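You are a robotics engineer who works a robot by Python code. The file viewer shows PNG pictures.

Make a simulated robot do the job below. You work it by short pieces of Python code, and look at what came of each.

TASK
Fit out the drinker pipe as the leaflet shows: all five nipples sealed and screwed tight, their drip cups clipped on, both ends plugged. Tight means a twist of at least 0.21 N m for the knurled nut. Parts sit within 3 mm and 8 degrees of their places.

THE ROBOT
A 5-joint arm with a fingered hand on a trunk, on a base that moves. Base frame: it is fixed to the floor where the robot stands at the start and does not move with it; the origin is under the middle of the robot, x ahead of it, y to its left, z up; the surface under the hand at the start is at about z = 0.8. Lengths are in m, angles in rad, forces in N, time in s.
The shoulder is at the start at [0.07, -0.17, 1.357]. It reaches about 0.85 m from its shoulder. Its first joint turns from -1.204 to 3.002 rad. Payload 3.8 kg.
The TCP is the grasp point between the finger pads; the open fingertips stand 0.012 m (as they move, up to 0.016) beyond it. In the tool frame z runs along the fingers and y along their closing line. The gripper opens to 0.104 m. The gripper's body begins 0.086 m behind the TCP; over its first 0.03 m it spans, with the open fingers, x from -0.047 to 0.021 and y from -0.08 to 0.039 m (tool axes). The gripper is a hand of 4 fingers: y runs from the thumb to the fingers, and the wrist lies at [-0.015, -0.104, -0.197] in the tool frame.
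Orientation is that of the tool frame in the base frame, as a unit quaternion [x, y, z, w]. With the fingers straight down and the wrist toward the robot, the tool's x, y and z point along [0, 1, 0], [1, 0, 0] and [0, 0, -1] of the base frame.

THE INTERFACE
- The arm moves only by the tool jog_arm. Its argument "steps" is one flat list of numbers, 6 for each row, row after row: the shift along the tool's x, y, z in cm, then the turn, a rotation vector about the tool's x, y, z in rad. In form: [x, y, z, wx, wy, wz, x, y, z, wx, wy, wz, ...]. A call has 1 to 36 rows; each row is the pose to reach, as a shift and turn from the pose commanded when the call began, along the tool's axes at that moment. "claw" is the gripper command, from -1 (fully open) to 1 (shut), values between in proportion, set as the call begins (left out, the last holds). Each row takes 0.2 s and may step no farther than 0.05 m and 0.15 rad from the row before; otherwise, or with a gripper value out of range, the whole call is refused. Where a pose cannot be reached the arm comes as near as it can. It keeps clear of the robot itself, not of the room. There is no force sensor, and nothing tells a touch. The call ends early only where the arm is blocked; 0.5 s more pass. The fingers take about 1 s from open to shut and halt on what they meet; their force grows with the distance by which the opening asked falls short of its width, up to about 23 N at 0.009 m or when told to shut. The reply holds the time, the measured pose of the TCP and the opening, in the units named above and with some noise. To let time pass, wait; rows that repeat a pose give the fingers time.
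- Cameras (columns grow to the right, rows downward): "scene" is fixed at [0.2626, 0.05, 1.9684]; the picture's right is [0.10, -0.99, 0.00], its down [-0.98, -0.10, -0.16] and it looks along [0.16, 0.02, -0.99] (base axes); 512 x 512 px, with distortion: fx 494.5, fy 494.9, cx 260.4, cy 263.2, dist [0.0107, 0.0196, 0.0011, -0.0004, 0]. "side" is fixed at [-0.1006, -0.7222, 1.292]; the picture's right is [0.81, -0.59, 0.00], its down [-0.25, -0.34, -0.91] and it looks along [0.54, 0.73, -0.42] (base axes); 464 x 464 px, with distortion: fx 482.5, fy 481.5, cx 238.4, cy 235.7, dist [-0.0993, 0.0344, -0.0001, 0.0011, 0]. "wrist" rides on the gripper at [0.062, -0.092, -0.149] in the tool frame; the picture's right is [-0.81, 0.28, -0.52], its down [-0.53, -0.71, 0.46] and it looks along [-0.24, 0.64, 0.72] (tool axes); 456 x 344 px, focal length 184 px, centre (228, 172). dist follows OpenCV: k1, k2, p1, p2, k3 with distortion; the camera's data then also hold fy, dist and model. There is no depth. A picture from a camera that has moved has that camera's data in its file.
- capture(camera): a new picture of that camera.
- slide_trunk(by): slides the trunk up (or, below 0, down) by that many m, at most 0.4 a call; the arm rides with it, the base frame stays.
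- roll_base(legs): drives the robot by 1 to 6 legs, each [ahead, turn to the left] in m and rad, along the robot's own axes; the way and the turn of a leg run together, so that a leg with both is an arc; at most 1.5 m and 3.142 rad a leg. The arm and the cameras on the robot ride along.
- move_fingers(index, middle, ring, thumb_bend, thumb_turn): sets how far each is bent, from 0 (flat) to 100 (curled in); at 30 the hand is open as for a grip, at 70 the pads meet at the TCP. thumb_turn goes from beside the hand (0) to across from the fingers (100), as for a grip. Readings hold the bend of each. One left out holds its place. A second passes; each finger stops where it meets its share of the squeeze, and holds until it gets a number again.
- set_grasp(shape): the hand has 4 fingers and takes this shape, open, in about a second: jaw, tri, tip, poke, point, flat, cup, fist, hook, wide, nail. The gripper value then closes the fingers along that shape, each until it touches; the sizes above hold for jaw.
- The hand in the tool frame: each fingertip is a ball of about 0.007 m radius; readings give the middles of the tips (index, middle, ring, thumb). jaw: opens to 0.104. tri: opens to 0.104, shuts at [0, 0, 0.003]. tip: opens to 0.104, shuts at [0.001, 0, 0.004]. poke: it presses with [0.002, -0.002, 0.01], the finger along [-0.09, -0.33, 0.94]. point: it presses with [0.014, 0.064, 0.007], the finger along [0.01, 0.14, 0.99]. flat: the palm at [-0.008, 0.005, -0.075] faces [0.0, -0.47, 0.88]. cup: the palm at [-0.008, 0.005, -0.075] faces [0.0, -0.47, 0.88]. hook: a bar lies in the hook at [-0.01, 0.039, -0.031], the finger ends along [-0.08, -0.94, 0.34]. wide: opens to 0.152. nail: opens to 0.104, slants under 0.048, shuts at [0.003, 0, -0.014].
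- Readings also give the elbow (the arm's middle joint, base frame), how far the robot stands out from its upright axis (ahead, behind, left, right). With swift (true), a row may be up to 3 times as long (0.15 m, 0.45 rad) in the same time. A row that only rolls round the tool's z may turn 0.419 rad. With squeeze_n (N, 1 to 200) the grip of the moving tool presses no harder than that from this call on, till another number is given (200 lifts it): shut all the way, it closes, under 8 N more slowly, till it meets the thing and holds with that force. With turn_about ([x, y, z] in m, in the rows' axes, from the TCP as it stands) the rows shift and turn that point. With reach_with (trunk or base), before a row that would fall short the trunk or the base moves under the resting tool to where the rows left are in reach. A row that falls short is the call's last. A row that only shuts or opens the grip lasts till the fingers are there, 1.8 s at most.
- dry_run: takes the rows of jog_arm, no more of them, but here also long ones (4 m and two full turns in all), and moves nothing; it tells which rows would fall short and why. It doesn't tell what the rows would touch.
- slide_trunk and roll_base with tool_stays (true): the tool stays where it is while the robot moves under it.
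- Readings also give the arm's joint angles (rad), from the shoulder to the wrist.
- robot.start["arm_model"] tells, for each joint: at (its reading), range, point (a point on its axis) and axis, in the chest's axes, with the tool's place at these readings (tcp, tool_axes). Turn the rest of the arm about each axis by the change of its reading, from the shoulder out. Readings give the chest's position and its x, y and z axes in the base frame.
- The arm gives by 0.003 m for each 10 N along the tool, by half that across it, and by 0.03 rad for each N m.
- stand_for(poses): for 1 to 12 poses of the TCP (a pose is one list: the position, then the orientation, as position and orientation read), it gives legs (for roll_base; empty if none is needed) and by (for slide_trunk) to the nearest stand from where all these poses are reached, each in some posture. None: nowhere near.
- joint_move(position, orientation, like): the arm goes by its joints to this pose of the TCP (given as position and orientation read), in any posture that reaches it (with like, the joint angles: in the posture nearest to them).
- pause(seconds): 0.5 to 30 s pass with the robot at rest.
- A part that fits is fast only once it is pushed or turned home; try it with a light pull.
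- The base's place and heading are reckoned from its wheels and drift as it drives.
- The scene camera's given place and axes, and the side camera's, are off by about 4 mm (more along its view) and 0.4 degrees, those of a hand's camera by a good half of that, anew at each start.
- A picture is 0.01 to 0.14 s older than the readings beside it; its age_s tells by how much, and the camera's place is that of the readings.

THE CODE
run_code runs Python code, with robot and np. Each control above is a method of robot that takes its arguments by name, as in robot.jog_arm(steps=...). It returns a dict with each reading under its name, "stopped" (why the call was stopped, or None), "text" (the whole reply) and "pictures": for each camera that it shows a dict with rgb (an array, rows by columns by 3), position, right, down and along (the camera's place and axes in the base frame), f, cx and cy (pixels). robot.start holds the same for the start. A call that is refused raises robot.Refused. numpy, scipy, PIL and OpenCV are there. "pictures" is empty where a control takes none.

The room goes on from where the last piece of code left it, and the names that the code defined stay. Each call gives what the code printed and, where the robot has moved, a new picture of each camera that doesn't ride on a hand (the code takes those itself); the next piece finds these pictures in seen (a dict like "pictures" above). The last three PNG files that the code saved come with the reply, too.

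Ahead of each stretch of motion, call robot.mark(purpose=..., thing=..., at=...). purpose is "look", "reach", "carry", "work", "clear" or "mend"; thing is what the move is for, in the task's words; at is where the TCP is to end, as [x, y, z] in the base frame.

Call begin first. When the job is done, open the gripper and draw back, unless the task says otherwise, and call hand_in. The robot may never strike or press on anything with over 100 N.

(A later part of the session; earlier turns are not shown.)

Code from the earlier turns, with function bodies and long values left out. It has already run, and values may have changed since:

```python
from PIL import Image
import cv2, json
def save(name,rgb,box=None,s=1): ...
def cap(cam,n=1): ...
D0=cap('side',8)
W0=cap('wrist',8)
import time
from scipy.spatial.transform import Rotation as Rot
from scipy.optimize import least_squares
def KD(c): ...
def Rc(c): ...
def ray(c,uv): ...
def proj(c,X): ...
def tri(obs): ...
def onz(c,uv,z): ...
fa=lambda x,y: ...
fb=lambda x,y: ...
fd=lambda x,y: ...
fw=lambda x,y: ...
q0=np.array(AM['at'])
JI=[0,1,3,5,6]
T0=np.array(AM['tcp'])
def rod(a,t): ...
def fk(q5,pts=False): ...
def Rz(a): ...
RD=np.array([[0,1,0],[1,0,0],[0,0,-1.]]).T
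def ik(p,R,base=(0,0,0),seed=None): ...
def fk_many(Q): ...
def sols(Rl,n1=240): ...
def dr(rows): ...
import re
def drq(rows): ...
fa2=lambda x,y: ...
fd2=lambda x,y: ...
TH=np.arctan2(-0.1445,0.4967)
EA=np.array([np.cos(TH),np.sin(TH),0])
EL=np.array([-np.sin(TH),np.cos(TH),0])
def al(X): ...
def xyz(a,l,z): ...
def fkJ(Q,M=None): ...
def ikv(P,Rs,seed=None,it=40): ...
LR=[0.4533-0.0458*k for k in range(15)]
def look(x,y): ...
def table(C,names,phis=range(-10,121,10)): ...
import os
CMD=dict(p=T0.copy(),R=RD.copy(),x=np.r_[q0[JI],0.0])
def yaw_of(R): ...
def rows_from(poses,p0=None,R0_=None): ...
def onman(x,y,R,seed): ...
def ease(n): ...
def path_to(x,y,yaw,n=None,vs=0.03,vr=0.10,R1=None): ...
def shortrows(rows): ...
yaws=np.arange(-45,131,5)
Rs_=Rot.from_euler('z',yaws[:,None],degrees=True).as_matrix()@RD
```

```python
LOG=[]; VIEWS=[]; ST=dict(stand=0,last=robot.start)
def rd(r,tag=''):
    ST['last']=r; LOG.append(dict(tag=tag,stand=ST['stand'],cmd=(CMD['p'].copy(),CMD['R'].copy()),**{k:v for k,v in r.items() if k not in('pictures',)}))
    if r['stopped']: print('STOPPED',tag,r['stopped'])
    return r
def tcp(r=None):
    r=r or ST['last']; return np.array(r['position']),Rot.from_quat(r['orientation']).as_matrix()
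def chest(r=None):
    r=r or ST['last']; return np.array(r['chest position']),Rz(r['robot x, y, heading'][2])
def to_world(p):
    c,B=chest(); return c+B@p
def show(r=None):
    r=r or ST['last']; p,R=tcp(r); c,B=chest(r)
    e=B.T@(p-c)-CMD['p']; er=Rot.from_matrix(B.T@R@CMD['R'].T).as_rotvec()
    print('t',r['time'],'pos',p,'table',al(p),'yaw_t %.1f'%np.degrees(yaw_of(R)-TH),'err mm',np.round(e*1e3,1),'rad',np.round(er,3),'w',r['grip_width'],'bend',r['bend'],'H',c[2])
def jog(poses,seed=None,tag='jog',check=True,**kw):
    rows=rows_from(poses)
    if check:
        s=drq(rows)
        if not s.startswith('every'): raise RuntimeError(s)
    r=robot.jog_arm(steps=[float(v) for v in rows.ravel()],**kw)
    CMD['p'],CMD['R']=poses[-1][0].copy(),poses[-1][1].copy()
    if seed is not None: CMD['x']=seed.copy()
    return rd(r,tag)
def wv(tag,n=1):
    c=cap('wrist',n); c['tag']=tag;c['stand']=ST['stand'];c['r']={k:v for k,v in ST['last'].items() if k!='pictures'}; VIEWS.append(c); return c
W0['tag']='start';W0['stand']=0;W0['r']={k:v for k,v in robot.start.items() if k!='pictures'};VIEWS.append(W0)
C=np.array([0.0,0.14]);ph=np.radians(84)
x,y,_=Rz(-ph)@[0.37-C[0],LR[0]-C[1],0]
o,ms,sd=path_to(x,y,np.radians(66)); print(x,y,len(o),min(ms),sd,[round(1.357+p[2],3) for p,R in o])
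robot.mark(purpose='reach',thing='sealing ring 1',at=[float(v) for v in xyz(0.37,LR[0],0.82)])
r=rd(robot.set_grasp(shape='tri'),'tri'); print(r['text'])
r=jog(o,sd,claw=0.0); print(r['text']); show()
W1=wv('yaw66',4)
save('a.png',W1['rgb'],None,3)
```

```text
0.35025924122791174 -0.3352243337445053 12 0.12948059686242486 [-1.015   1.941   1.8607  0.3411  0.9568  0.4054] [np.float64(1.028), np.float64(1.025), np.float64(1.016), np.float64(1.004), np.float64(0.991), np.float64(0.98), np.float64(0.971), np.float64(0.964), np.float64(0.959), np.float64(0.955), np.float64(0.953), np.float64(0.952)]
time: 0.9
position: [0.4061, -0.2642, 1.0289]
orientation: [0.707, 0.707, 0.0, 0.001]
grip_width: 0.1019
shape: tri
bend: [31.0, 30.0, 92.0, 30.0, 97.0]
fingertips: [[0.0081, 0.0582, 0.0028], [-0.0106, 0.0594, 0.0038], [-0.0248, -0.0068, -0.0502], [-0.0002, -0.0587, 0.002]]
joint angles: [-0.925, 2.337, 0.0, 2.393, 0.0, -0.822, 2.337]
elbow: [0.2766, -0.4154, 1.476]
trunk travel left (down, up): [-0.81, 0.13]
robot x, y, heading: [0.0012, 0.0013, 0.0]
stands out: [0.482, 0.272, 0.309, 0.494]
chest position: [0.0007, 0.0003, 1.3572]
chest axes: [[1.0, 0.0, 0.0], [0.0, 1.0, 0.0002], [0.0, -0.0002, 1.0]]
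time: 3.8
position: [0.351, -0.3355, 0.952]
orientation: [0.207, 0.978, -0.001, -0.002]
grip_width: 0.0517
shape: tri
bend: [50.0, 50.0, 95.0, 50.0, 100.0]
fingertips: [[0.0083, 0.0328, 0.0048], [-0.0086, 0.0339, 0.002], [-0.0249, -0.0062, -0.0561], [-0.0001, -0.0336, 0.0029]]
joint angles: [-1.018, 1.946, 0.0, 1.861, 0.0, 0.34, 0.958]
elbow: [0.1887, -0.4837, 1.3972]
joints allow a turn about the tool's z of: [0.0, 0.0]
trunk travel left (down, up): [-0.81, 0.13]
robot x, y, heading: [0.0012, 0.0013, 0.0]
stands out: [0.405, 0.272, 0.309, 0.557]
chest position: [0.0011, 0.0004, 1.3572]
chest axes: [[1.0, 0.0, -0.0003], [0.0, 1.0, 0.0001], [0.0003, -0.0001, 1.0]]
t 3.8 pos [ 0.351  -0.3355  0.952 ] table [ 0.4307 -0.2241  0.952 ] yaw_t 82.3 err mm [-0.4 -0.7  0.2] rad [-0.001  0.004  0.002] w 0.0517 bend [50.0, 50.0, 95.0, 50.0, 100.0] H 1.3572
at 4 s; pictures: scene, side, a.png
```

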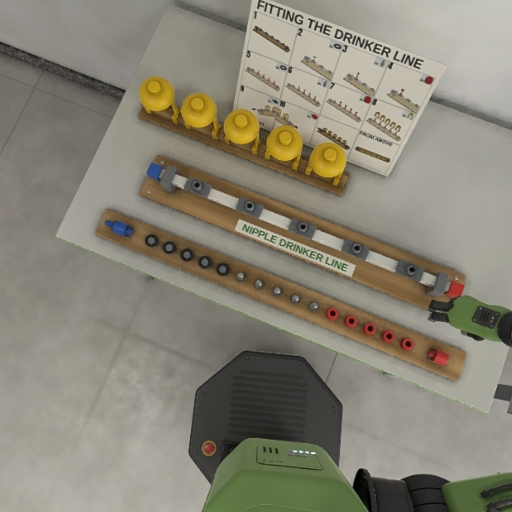

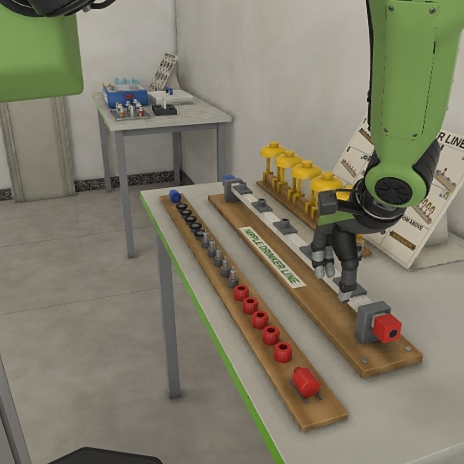

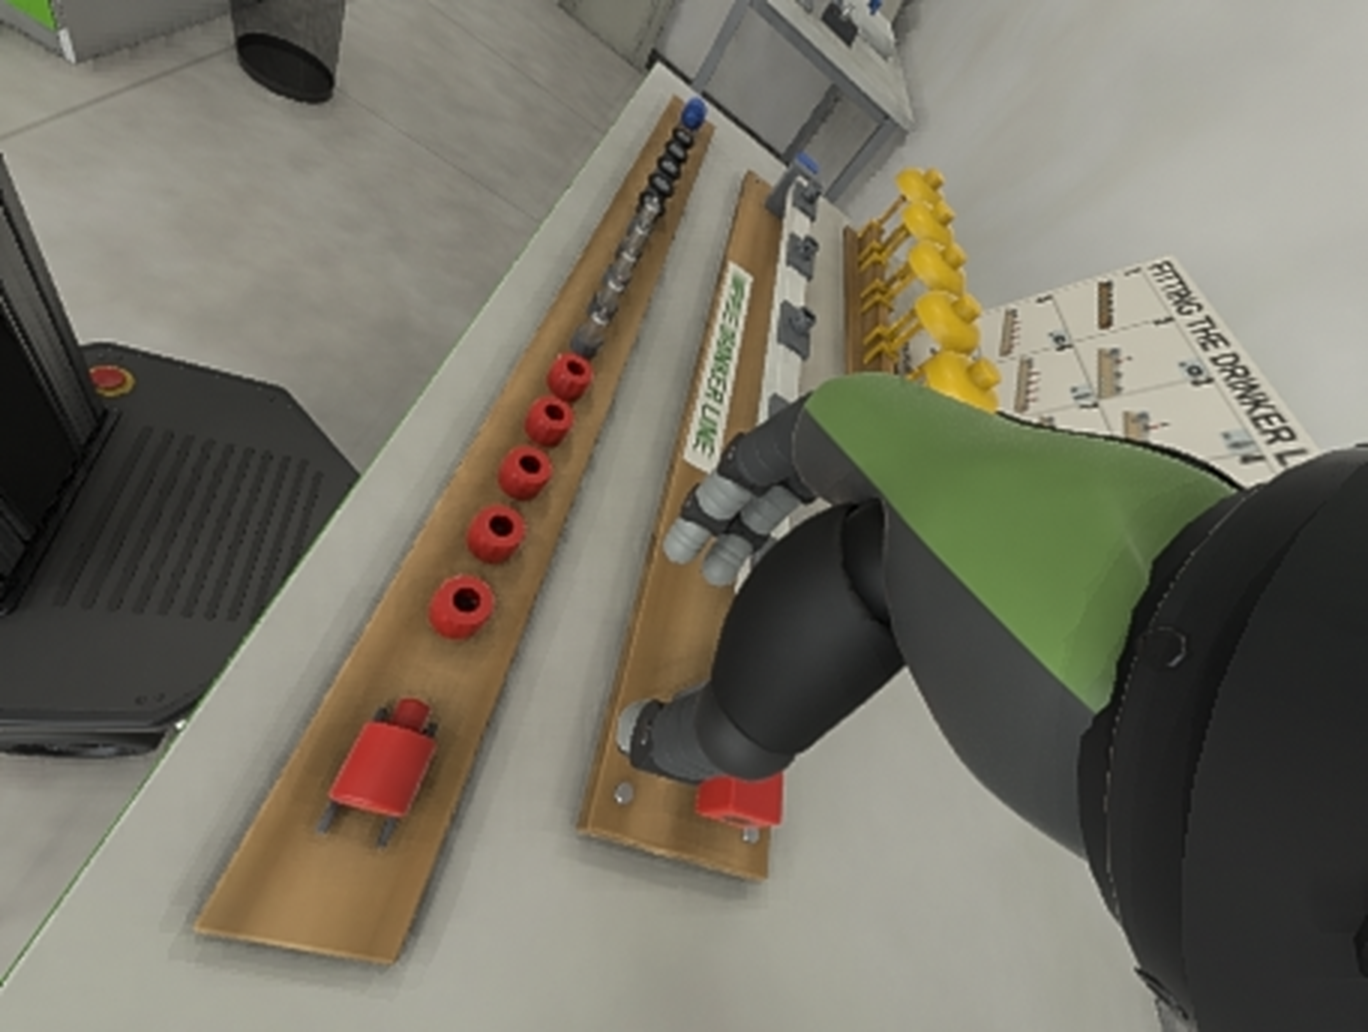

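```python
from scipy.ndimage import map_coordinates, gaussian_filter1d
S1=cap('scene',4);D1=cap('side',4)
def sample(img,uv):
    uv=np.asarray(uv); 
    if img.ndim==2: return map_coordinates(img,[uv[...,1],uv[...,0]],order=3,mode='nearest')
    return np.stack([sample(img[...,k],uv) for k in range(3)],-1)
def pj(c,X):
    X=np.asarray(X,float); Y=(X-c['position'])@Rc(c).T; x=Y[...,0]/Y[...,2];y=Y[...,1]/Y[...,2]
    K,d=KD(c); r2=x*x+y*y; k=1+d[0]*r2+d[1]*r2*r2
    xd=x*k+2*d[2]*x*y+d[3]*(r2+2*x*x); yd=y*k+d[2]*(r2+2*y*y)+2*d[3]*x*y
    return np.stack([K[0,0]*xd+K[0,2],K[1,1]*yd+K[1,2]],-1)
def rect(c,X0,half=0.03,res=0.0002,ex=None,ey=None):
    ex=-EL if ex is None else ex; ey=-EA if ey is None else ey
    g=np.arange(-half,half+res/2,res); P=np.asarray(X0)+g[None,:,None]*ex+g[:,None,None]*ey
    uv=pj(c,P).astype(np.float32)
    return cv2.remap(c['rgb'],uv[...,0],uv[...,1],cv2.INTER_CUBIC)
def chan(c,kind):
    a=c['rgb'].astype(float)
    return {'gray':a.mean(2),'R':a[...,0],'red':a[...,0]-a[...,1],'yel':a[...,1]-a[...,2],'blue':a[...,2]-a[...,0]}[kind]
def fitc(c,X0,r0,pol=1,kind='gray',srch=0.003,angs=None,fixr=False,it=3):
    img=chan(c,kind); X=np.array(X0,float); r=r0
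    A=np.radians(np.arange(0,360,7.5) if angs is None else np.asarray(angs)); D=np.c_[np.cos(A),np.sin(A),0*A]
    for k in range(it):
        s=srch if k==0 else max(srch*0.6,0.0015)
        rr=np.arange(r-s,r+s,0.0001); P=X+D[:,None,:]*rr[None,:,None]
        V=sample(img,pj(c,P)); G=pol*gaussian_filter1d(V,3,axis=1,order=1,mode='nearest')
        i=G.argmax(1); w=np.clip(G.max(1),0,None); w=np.minimum(w/(np.median(w)+1e-9),1)*((i>1)&(i<len(rr)-2))
        E=P[np.arange(len(A)),i,:2]
        f=lambda v:w*(np.linalg.norm(E-v[:2],axis=1)-(r0 if fixr else v[2]))*1e3
        sol=least_squares(f,np.r_[X[:2],r],loss='cauchy',f_scale=0.3,x_scale=1e-3)
        X[:2]=sol.x[:2]; r=r0 if fixr else sol.x[2]
    return X,r,float(np.median(np.abs(sol.fun)))
def darkseek(c,X0,r0,kind='gray',rng=0.012):
    im=rect(c,X0,rng+2*r0,0.0005).astype(float); v=im.mean(2) if kind=='gray' else im[...,0]
    n=int(1.5*r0/0.0005)+1; yy,xx=np.mgrid[-n:n+1,-n:n+1]*0.0005; rr=np.hypot(xx,yy)
    k=(rr<0.8*r0)/(rr<0.8*r0).sum()-((rr>1.05*r0)&(rr<1.5*r0))/((rr>1.05*r0)&(rr<1.5*r0)).sum()
    s=cv2.filter2D(np.log(v+15),-1,k); m=int(2*r0/0.0005); s2=s[m:-m,m:-m]; j,i=np.unravel_index(s2.argmin(),s2.shape)
    return np.asarray(X0)-EL*(-rng+i*0.0005)-EA*(-rng+j*0.0005)
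def tile(c,X,r,half=0.02,res=0.0002,txt=''):
    im=rect(c,X,half,res).copy(); n=im.shape[0]//2
    for rr in np.atleast_1d(r):
        for a in np.radians(np.arange(0,360,15)): cv2.circle(im,(int(round(n+rr/res*np.cos(a))),int(round(n+rr/res*np.sin(a)))),1,(0,255,0),-1)
    cv2.putText(im,txt,(2,14),0,0.45,(255,255,0),1); return im
def mosaic(ts,name,nc=6):
    h=max(t.shape[0] for t in ts);w=max(t.shape[1] for t in ts); nr=(len(ts)+nc-1)//nc
    M=np.zeros((nr*h,min(nc,len(ts))*w,3),np.uint8)
    for i,t in enumerate(ts): M[i//nc*h:i//nc*h+t.shape[0],i%nc*w:i%nc*w+t.shape[1]]=t
    Image.fromarray(M).save(name)
OBS=[];ts=[]
FE={f'n{i+1}':xyz(0.37,LR[10+i],0.828) for i in range(5)}; FE.update({f's{i+1}':xyz(0.52,0.3914-0.1293*i,0.8885) for i in range(5)})
for cn,c,names in [('W0',W0,'n1 n2 n3 n4 n5 s2 s3 s4 s5'),('W1',W1,'n1 n2 n3 n4 n5'),('S',S1,'n1 n2 n3 n4 n5 s1 s2 s3 s4 s5'),('D',D0,'n1 n2 n3 n4 n5 s3 s4 s5')]:
    for k in names.split():
        kind='R' if k[0]=='n' else 'gray'
        X=darkseek(c,FE[k],0.006,kind); X,r,e=fitc(c,X,0.006,1,kind)
        OBS.append((cn,k,pj(c,X))); ts.append(tile(c,X,r,txt=f'{cn} {k} r{r*1e3:.1f} e{e:.2f}'))
mosaic(ts,'a.png',7)
```

```text
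at 4 s; pictures: a.png
```

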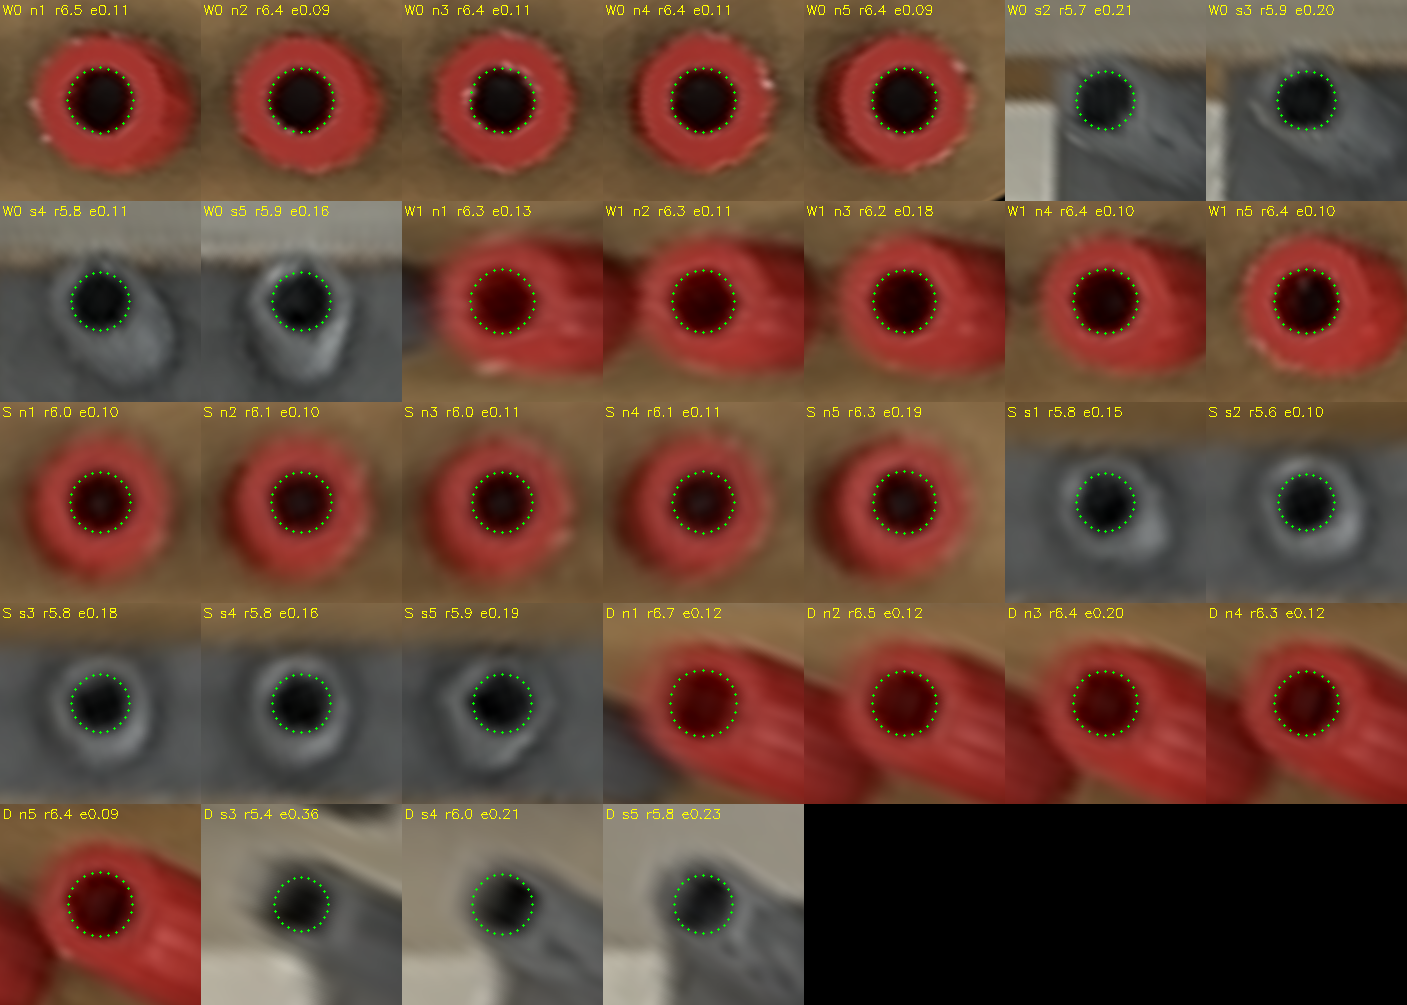

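```python
print('bin',onz(W1,(95,25),0.0))
def roll(legs,tag='roll'):
    r=robot.roll_base(legs=[[float(a),float(b)] for a,b in legs]); ST['stand']+=1; return rd(r,tag)
ph0=-TH
r=roll([[0,np.radians(96)-ph0],[0.1403,np.radians(-12)]]); print(r['text']); show()
W2=wv('over r1',4)
save('a.png',W2['rgb'],None,3)
```

```text
bin [-0.1791  1.4538  0.    ]
time: 8.7
position: [0.4771, 0.3318, 0.9525]
orientation: [-0.376, 0.926, 0.001, -0.001]
grip_width: 0.0517
shape: tri
bend: [50.0, 50.0, 95.0, 50.0, 100.0]
fingertips: [[0.0083, 0.0328, 0.0048], [-0.0086, 0.0339, 0.002], [-0.0249, -0.0062, -0.0561], [-0.0001, -0.0336, 0.0029]]
joint angles: [-1.014, 1.943, 0.0, 1.861, 0.0, 0.344, 0.96]
elbow: [0.5573, 0.1262, 1.3974]
trunk travel left (down, up): [-0.81, 0.13]
robot x, y, heading: [0.036, 0.1335, 1.193]
stands out: [0.403, 0.272, 0.309, 0.557]
chest position: [0.0364, 0.1299, 1.3567]
chest axes: [[0.3694, 0.9293, 0.0021], [-0.9293, 0.3694, -0.0003], [-0.0011, -0.0018, 1.0]]
t 8.7 pos [0.4771 0.3318 0.9525] table [0.3654 0.4519 0.9525] yaw_t 150.4 err mm [-0.   0.1  1.2] rad [ 0.003 -0.    -0.003] w 0.0517 bend [50.0, 50.0, 95.0, 50.0, 100.0] H 1.3567
at 9 s; pictures: scene, side, a.png
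```

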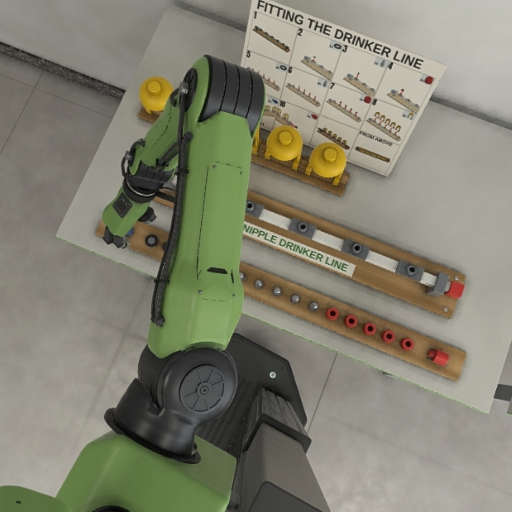

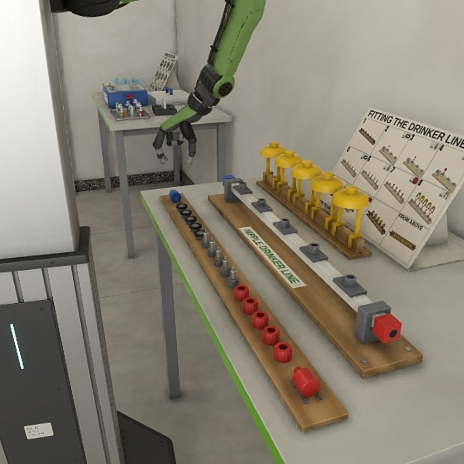

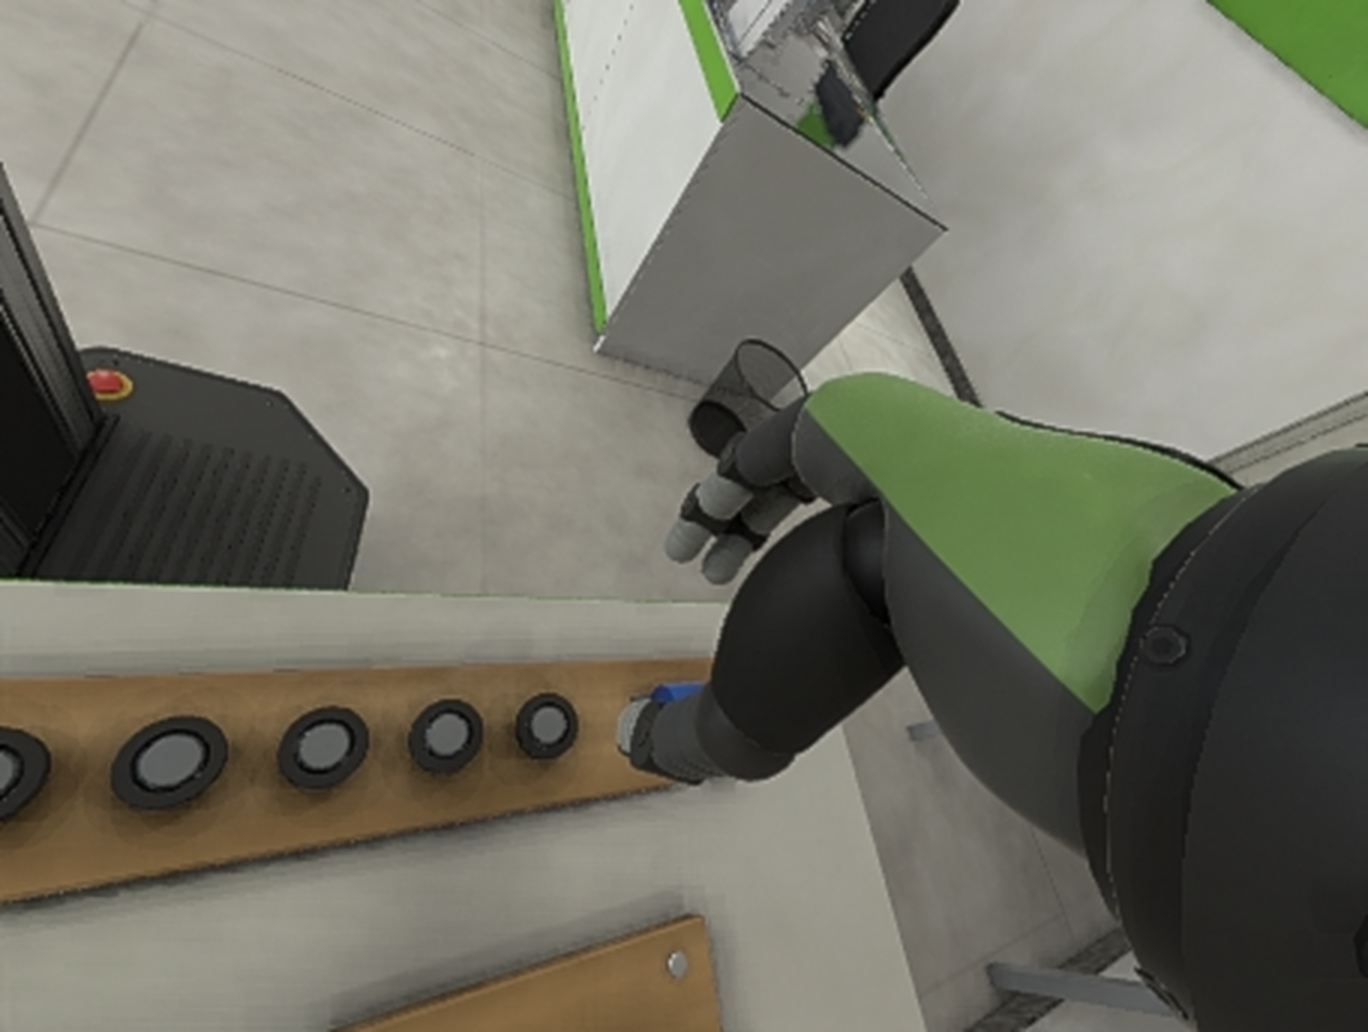

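```python
def chest(r=None):
    r=r or ST['last']; A=np.array(r['chest axes']).T; u,s,vt=np.linalg.svd(A); return np.array(r['chest position']),u@vt
def slide(by,tag='slide'):
    return rd(robot.slide_trunk(by=float(by)),tag)
r=slide(-0.09); print(r['text']); show()
W3=wv('near r1',4); D3=cap('side',4)
save('a.png',W3['rgb'],(20,130,300,300),5)
mosaic([rect(c,xyz(0.37,LR[i],0.82),0.025,0.0002) for c in (W2,W3) for i in range(4)],'b.png',4)
save('c.png',D3['rgb'],(140,150,240,260),10)
```

```text
time: 10.3
position: [0.4766, 0.3341, 0.8624]
orientation: [-0.376, 0.926, 0.001, -0.002]
grip_width: 0.0517
shape: tri
bend: [50.0, 50.0, 95.0, 50.0, 100.0]
fingertips: [[0.0083, 0.0328, 0.0048], [-0.0086, 0.0339, 0.002], [-0.0249, -0.0062, -0.0561], [-0.0001, -0.0336, 0.0029]]
joint angles: [-1.014, 1.943, 0.0, 1.859, 0.0, 0.346, 0.96]
elbow: [0.5566, 0.1283, 1.3088]
trunk travel left (down, up): [-0.72, 0.22]
robot x, y, heading: [0.036, 0.1335, 1.193]
stands out: [0.405, 0.272, 0.309, 0.557]
chest position: [0.037, 0.1314, 1.2671]
chest axes: [[0.3693, 0.9293, 0.0002], [-0.9293, 0.3693, -0.0001], [-0.0001, -0.0002, 1.0]]
t 10.3 pos [0.4766 0.3341 0.8624] table [0.3643 0.4539 0.8624] yaw_t 150.4 err mm [0.4 1.6 0.6] rad [ 0.004  0.002 -0.002] w 0.0517 bend [50.0, 50.0, 95.0, 50.0, 100.0] H 1.2671
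at 10 s; pictures: scene, side, a.png, b.png, c.png
```

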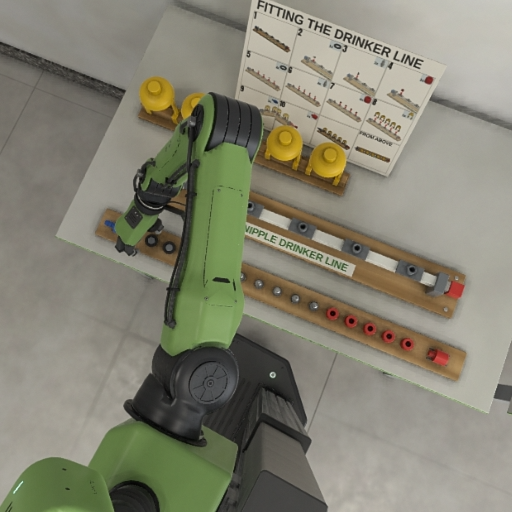

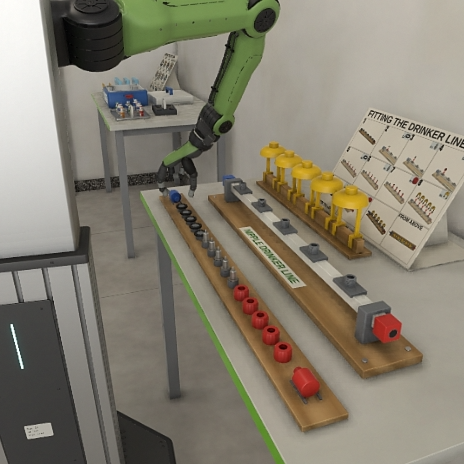

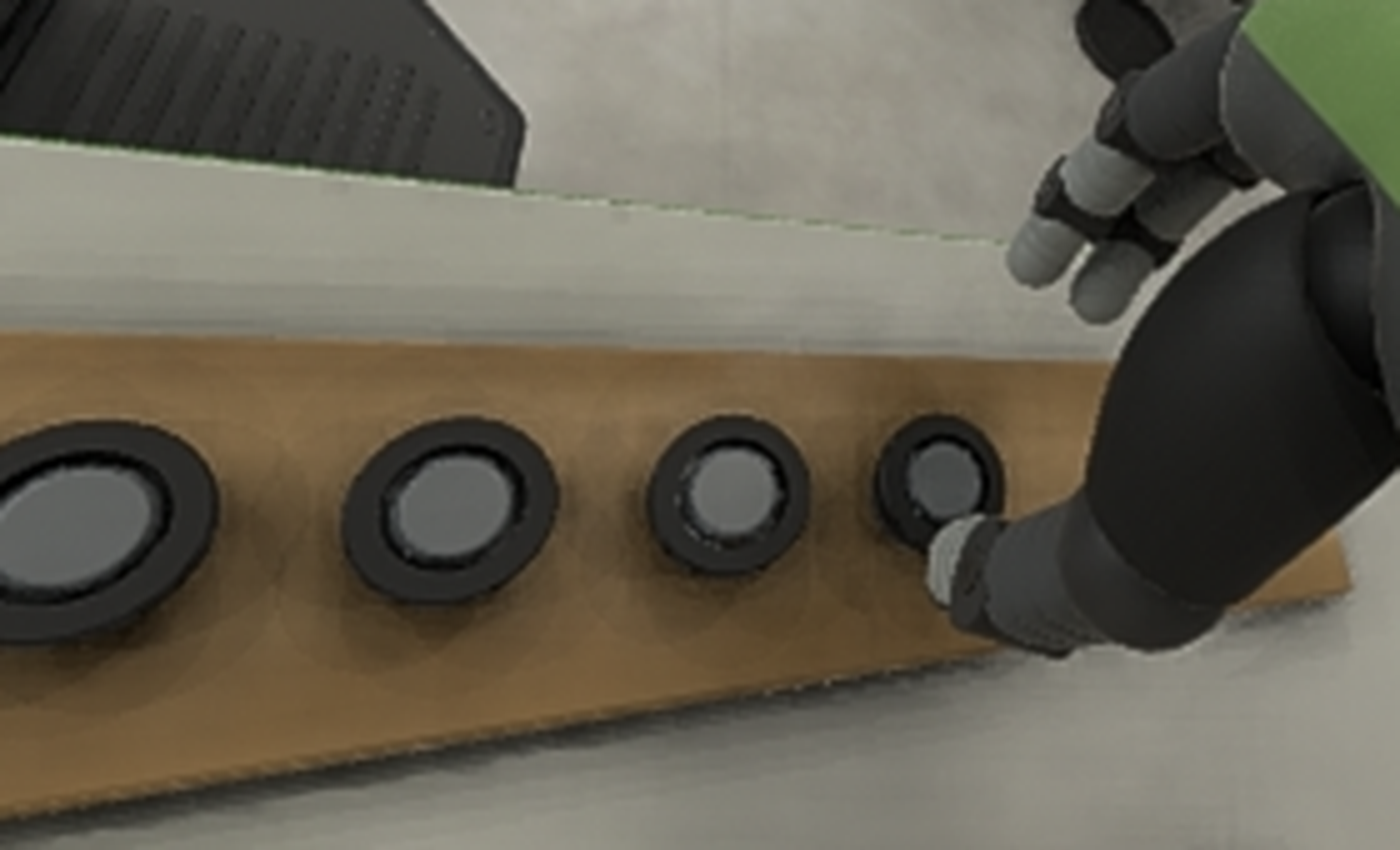

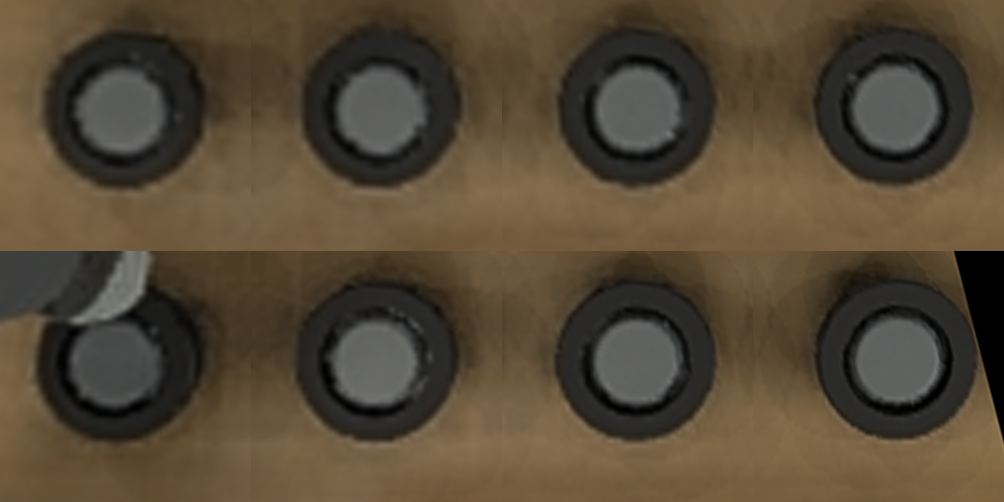

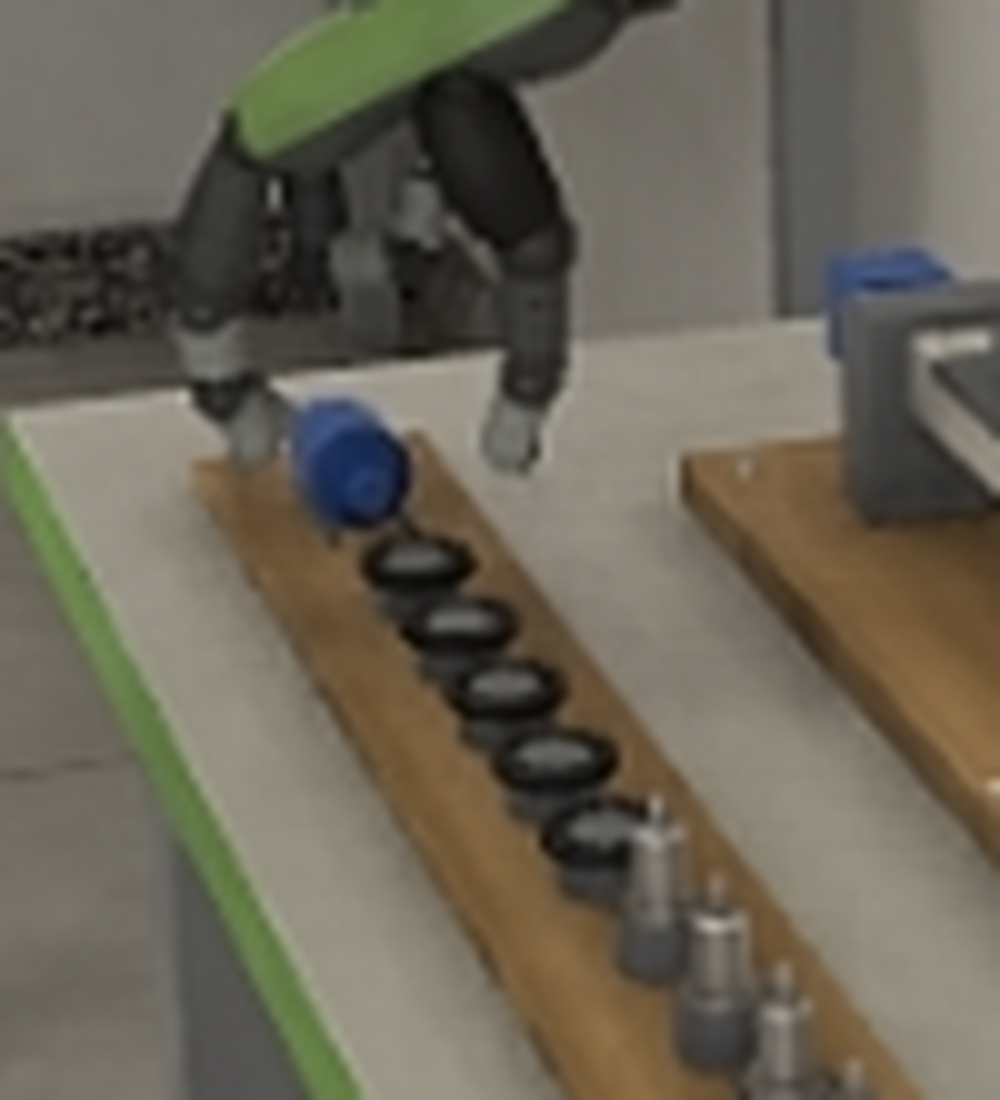

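```python
CAMS={'W0':W0,'W1':W1,'W2':W2,'W3':W3,'S':S1,'D':D0}
for i in range(5): FE[f'g{i+1}']=xyz(0.37,LR[i],0.822)
ts=[]
for cn,names in [('W2','g1 g2 g3 g4'),('W3','g1 g2 g3 g4'),('S','g1 g2 g3 g4 g5')]:
    c=CAMS[cn]
    for k in names.split():
        X0=FE[k]+(0.003*EA if cn[0]=='W' else 0)
        ang=None
        if (cn,k)==('W3','g1'): ang=np.degrees(TH)+np.arange(70,300,6)
        X,r,e=fitc(c,X0,0.0088,-1,'gray',angs=ang)
        OBS.append((cn,k,pj(c,X))); ts.append(tile(c,X,[r,0.0155],txt=f'{cn} {k} r{r*1e3:.1f} e{e:.2f}'))
mosaic(ts,'a.png',7)
def tipsview(c,name,box=(190,150,270,270),s=10):
    p,R=tcp(c['r']); tp=p+np.array(c['r']['fingertips'])@R.T
    im=np.array(Image.fromarray(c['rgb']).crop(box).resize(((box[2]-box[0])*s,(box[3]-box[1])*s),Image.BICUBIC))
    for X in tp:
        uv=pj(c,X); d=(X-c['position'])@c['along']
        cv2.circle(im,(int((uv[0]+.5-box[0])*s),int((uv[1]+.5-box[1])*s)),int(0.007*c['f']/d*s),(0,255,0),1)
    Image.fromarray(im).save(name)
tipsview(W3,'b.png')
for c in (W0,W1,W2,W3):
    p,R=tcp(c['r']); print(R.T@(c['position']-p),R.T@c['right'],R.T@c['along'],c['age_s'])
```

```text
[ 0.0601 -0.0914 -0.1502] [-0.811   0.2766 -0.5155] [-0.2417  0.6441  0.7259] 0.045
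[ 0.0623 -0.0932 -0.1493] [-0.8087  0.2759 -0.5194] [-0.2449  0.6451  0.7239] 0.047
[ 0.0615 -0.0908 -0.1506] [-0.81    0.2767 -0.517 ] [-0.2435  0.6435  0.7257] 0.027
[ 0.0605 -0.0927 -0.1507] [-0.8101  0.2783 -0.516 ] [-0.2415  0.6436  0.7263] 0.038
at 10 s; pictures: a.png, b.png
```

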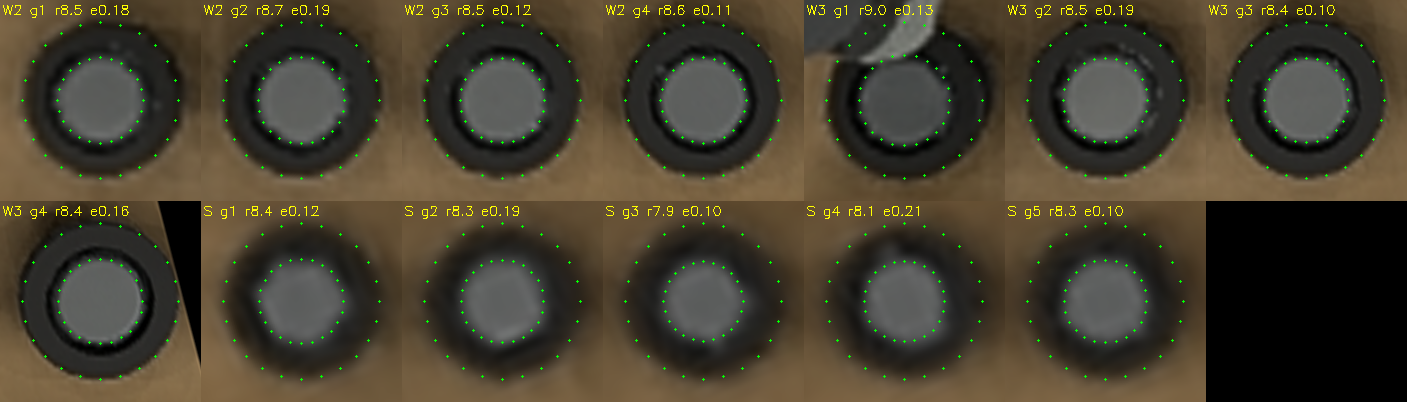

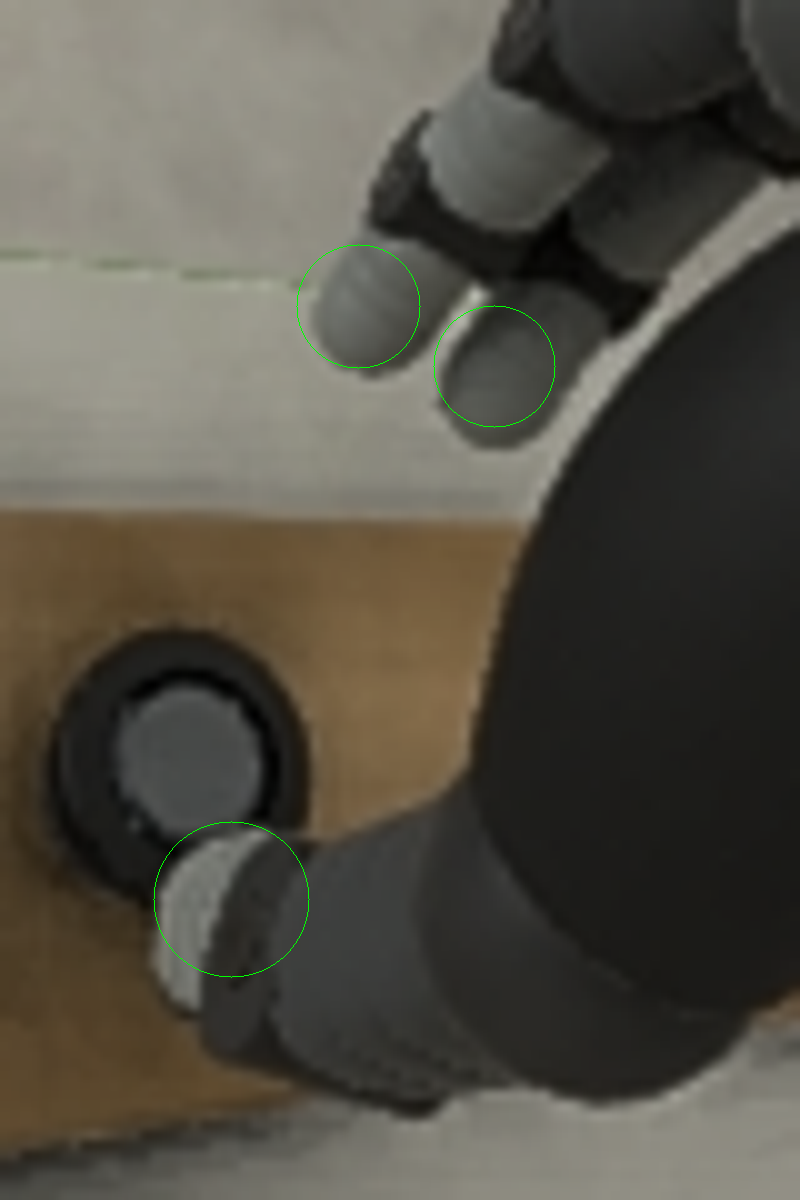

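```python
for L in LOG:
    q=np.array(L['joint angles'])[JI]; p,R,_,_=fkJ(q); c,B=chest(L); pw=c+B@p[0]
    print(L['tag'],'fk-read',(pw-L['position'])*1e3,'cmd-read',(c+B@L['cmd'][0]-L['position'])*1e3, Rot.from_matrix(B@L['cmd'][1]@tcp(L)[1].T).as_rotvec())
HE0_p=np.array([0.0612,-0.092,-0.150]); 
Ms=[tcp(c['r'])[1].T@Rc(c).T for c in (W0,W1,W2,W3)]; HE0_R=Rot.from_matrix(Ms).mean().as_matrix()
def mkcam(c,pos,Rcw):
    d={k:v for k,v in c.items()}; d['position']=pos; d['right'],d['down'],d['along']=Rcw.T; return d
def rv(v): return Rot.from_rotvec(v).as_matrix()
def tool_est(c):
    p,R=tcp(c['r']); R2=Rc(c).T@HE0_R.T; p2=c['position']-R2@HE0_p
    return p,R,p2,R2
def BA(OBS,CAMS,verbose=True):
    names=sorted({k for _,k,_ in OBS}); wn=[k for k in CAMS if k[0]=='W' and any(o[0]==k for o in OBS)]; stands=sorted({CAMS[k]['stand'] for k in wn}-{0})
    idx={};n=0
    for k,m in [('he',6),('S',6),('D',6)]+[(k,6) for k in wn]+[(('st',s),3) for s in stands]+[(k,3) for k in names]: idx[k]=slice(n,n+m);n+=m
    def cams(x):
        out={}
        for k in('S','D'): c=CAMS[k];v=x[idx[k]]; out[k]=mkcam(c,c['position']+v[:3],rv(v[3:])@Rc(c).T)
        he=x[idx['he']]
        for k in wn:
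            c=CAMS[k];v=x[idx[k]]; p,R=tcp(c['r']); p=p+v[:3];R=rv(v[3:])@R
            if c['stand']:
                s=x[idx[('st',c['stand'])]]; cc=np.r_[c['r']['robot x, y, heading'][:2],0]; p=Rz(s[2])@(p-cc)+cc+[s[0],s[1],0]; R=Rz(s[2])@R
            out[k]=mkcam(c,p+R@(HE0_p+he[:3]),R@rv(he[3:])@HE0_R); out[k]['tool']=(p,R)
        return out
    def res(x):
        cs=cams(x); r=[(pj(cs[cn],FE[k]+x[idx[k]])-uv)/0.15 for cn,k,uv in OBS]
        r+= [x[idx['he']]/[.002,.002,.002,.004,.004,.004],x[idx['S']]/[.004,.004,.006,.007,.007,.007],x[idx['D']]/[.005,.005,.005,.007,.007,.007]]
        r+=[x[idx[k]]/[.0007,.0007,.0005,.002,.002,.002] for k in wn]+[x[idx[('st',s)]]/[.01,.01,.02] for s in stands]
        for g,sg in (('s',0.0001),('g',0.0001),('n',0.0004)):
            P=np.array([FE[k]+x[idx[k]] for k in names if k[0]==g and len(k)==2])
            if len(P)==5: r+=[np.diff(P,2,axis=0).ravel()/sg,np.diff(P[:,2])/0.0001]
        for cn,X,uv,sg in TIPOBS:
            he=x[idx['he']]; r.append((pj(mkcam(W0,HE0_p+he[:3],rv(he[3:])@HE0_R),X)-uv)/sg)
        r+=[x[idx[k]]/0.03 for k in names]
        return np.concatenate(r)
    s=least_squares(res,np.zeros(n),x_scale=1e-3,loss='soft_l1'); x=s.x; cs=cams(x)
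    cov=np.linalg.inv(s.jac.T@s.jac); sd=np.sqrt(np.diag(cov))
    P={k:FE[k]+x[idx[k]] for k in names}
    if verbose:
        for k in idx:
            if k not in names: print(k,x[idx[k]]*1e3,'+-',np.round(sd[idx[k]]*1e3,1))
        for k in names: print(k,al(P[k]),np.round(sd[idx[k]]*1e3,1),[ (cn,np.round(pj(cs[cn],P[k])-uv,1).tolist()) for cn,kk,uv in OBS if kk==k and np.abs(pj(cs[cn],P[k])-uv).max()>0.3])
    return P,cs,{k:x[idx[k]] for k in idx}
ft=np.array(W3['r']['fingertips'])
TIPOBS=[('W3',ft[0],np.array([190+37.3-.5,150+31.3-.5]),1.0),('W3',ft[1],np.array([190+50.0-.5,150+38.5-.5]),1.0)]
PP,CS,PAR=BA(OBS,CAMS)
```

```text
tri fk-read [ 0.1923  0.7036 -0.532 ] cmd-read [ 0.5     0.5658 -0.5528] [0.0016 0.0014 0.    ]
jog fk-read [-0.2557  0.8309 -0.8162] cmd-read [ 0.2376  0.7162 -0.3699] [ 0.0012 -0.004  -0.0017]
roll fk-read [-0.0229  0.9323  0.3235] cmd-read [ 0.6339  0.4957 -0.3884] [ 0.0007 -0.0037  0.0021]
slide fk-read [ 1.2461 -0.4726  0.0933] cmd-read [ 1.333  -0.9298 -0.6373] [-0.0002 -0.0046  0.0022]
he [-0.1857  1.1473  1.4395 -1.9579  1.8645 -1.3091] +- [0.9 1.1 1.5 2.4 2.4 3. ]
S [ 1.1874 -1.4839  5.5013 -2.3331 -2.449  -1.4821] +- [3.6 3.5 4.3 2.9 3.3 3.1]
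D [ 0.2157 -1.442   1.104   0.0717 -4.2645 -0.6862] +- [3.1 2.6 2.7 2.6 4.3 3.1]
W0 [-0.1548 -0.1606 -0.0089  0.8538 -0.1243  0.9465] +- [0.6 0.7 0.5 2.  1.9 1.7]
W1 [ 0.0917  0.261  -0.0452 -0.3153  0.0291 -0.5811] +- [0.6 0.7 0.5 1.9 2.  1.7]
W2 [-0.4834  0.4574  0.0387  0.1539  0.4882 -0.5653] +- [0.7 0.7 0.4 1.9 2.  1.9]
W3 [ 0.4838 -0.4402 -0.041   0.4759 -0.2787  0.4629] +- [0.7 0.7 0.5 2.  2.  1.8]
('st', 1) [ 0.0659  2.1429 -6.5785] +- [2.6 3.4 3.9]
g1 [0.374  0.4513 0.8262] [2.3 2.9 1.8] [('W3', [0.1, -0.4])]
g2 [0.3739 0.4054 0.8262] [2.2 2.7 1.8] []
g3 [0.3739 0.3596 0.8262] [2.  2.5 1.8] []
g4 [0.3738 0.3138 0.8262] [1.9 2.3 1.8] []
g5 [0.3738 0.2679 0.8262] [1.8 2.2 1.8] []
n1 [ 0.3735 -0.0074  0.8321] [1.1 1.2 1.8] []
n2 [ 0.3734 -0.0534  0.8321] [1.1 1.1 1.8] []
n3 [ 0.3732 -0.0993  0.8321] [1.  1.  1.8] []
n4 [ 0.3732 -0.1452  0.8321] [1.  0.9 1.8] []
n5 [ 0.3732 -0.191   0.8321] [1.  0.9 1.8] []
s1 [0.5237 0.3892 0.8928] [2.3 2.6 1.8] []
s2 [0.5234 0.2595 0.8928] [1.9 2.  1.8] []
s3 [0.5231 0.1299 0.8928] [1.5 1.5 1.8] []
s4 [0.5228 0.0002 0.8928] [1.2 1.1 1.8] [('D', [0.1, 0.4])]
s5 [ 0.5226 -0.1296  0.8928] [1.  0.9 1.8] []
at 10 s; pictures: none, as the robot has not moved
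```

```python
def over(c,rgb,pts,rads,box,s=10,circ=()):
    im=np.array(Image.fromarray(rgb).crop(box).resize(((box[2]-box[0])*s,(box[3]-box[1])*s),Image.BICUBIC))
    f=lambda uv:(int((uv[0]+.5-box[0])*s),int((uv[1]+.5-box[1])*s))
    for X,r in zip(pts,np.broadcast_to(rads,len(pts))):
        uv=pj(c,X); d=(X-c['position'])@c['along']; cv2.circle(im,f(uv),max(1,int(r*c['f']/d*s)),(0,255,0),1)
    for X,r in circ:
        for a in np.radians(np.arange(0,360,10)): cv2.circle(im,f(pj(c,X+r*np.array([np.cos(a),np.sin(a),0]))),1,(0,255,255),-1)
    return im
def tipsw(c):
    p,R=c['tool']; return p+np.array(c['r']['fingertips'])@R.T
i1=over(CS['D'],D1['rgb'],tipsw(CS['W1']),0.007,(305,250,365,310),11)
i2=over(CS['D'],D3['rgb'],tipsw(CS['W3']),0.007,(152,175,212,235),11,circ=[(PP['g1']-[0,0,0.001],0.0155)])
i3=over(CS['D'],D0['rgb'],tipsw(CS['W0']),0.007,(285,175,395,235),11)
mosaic([np.hstack([i1,i2]),i3],'a.png',1)
```

```text
at 10 s; pictures: a.png
```

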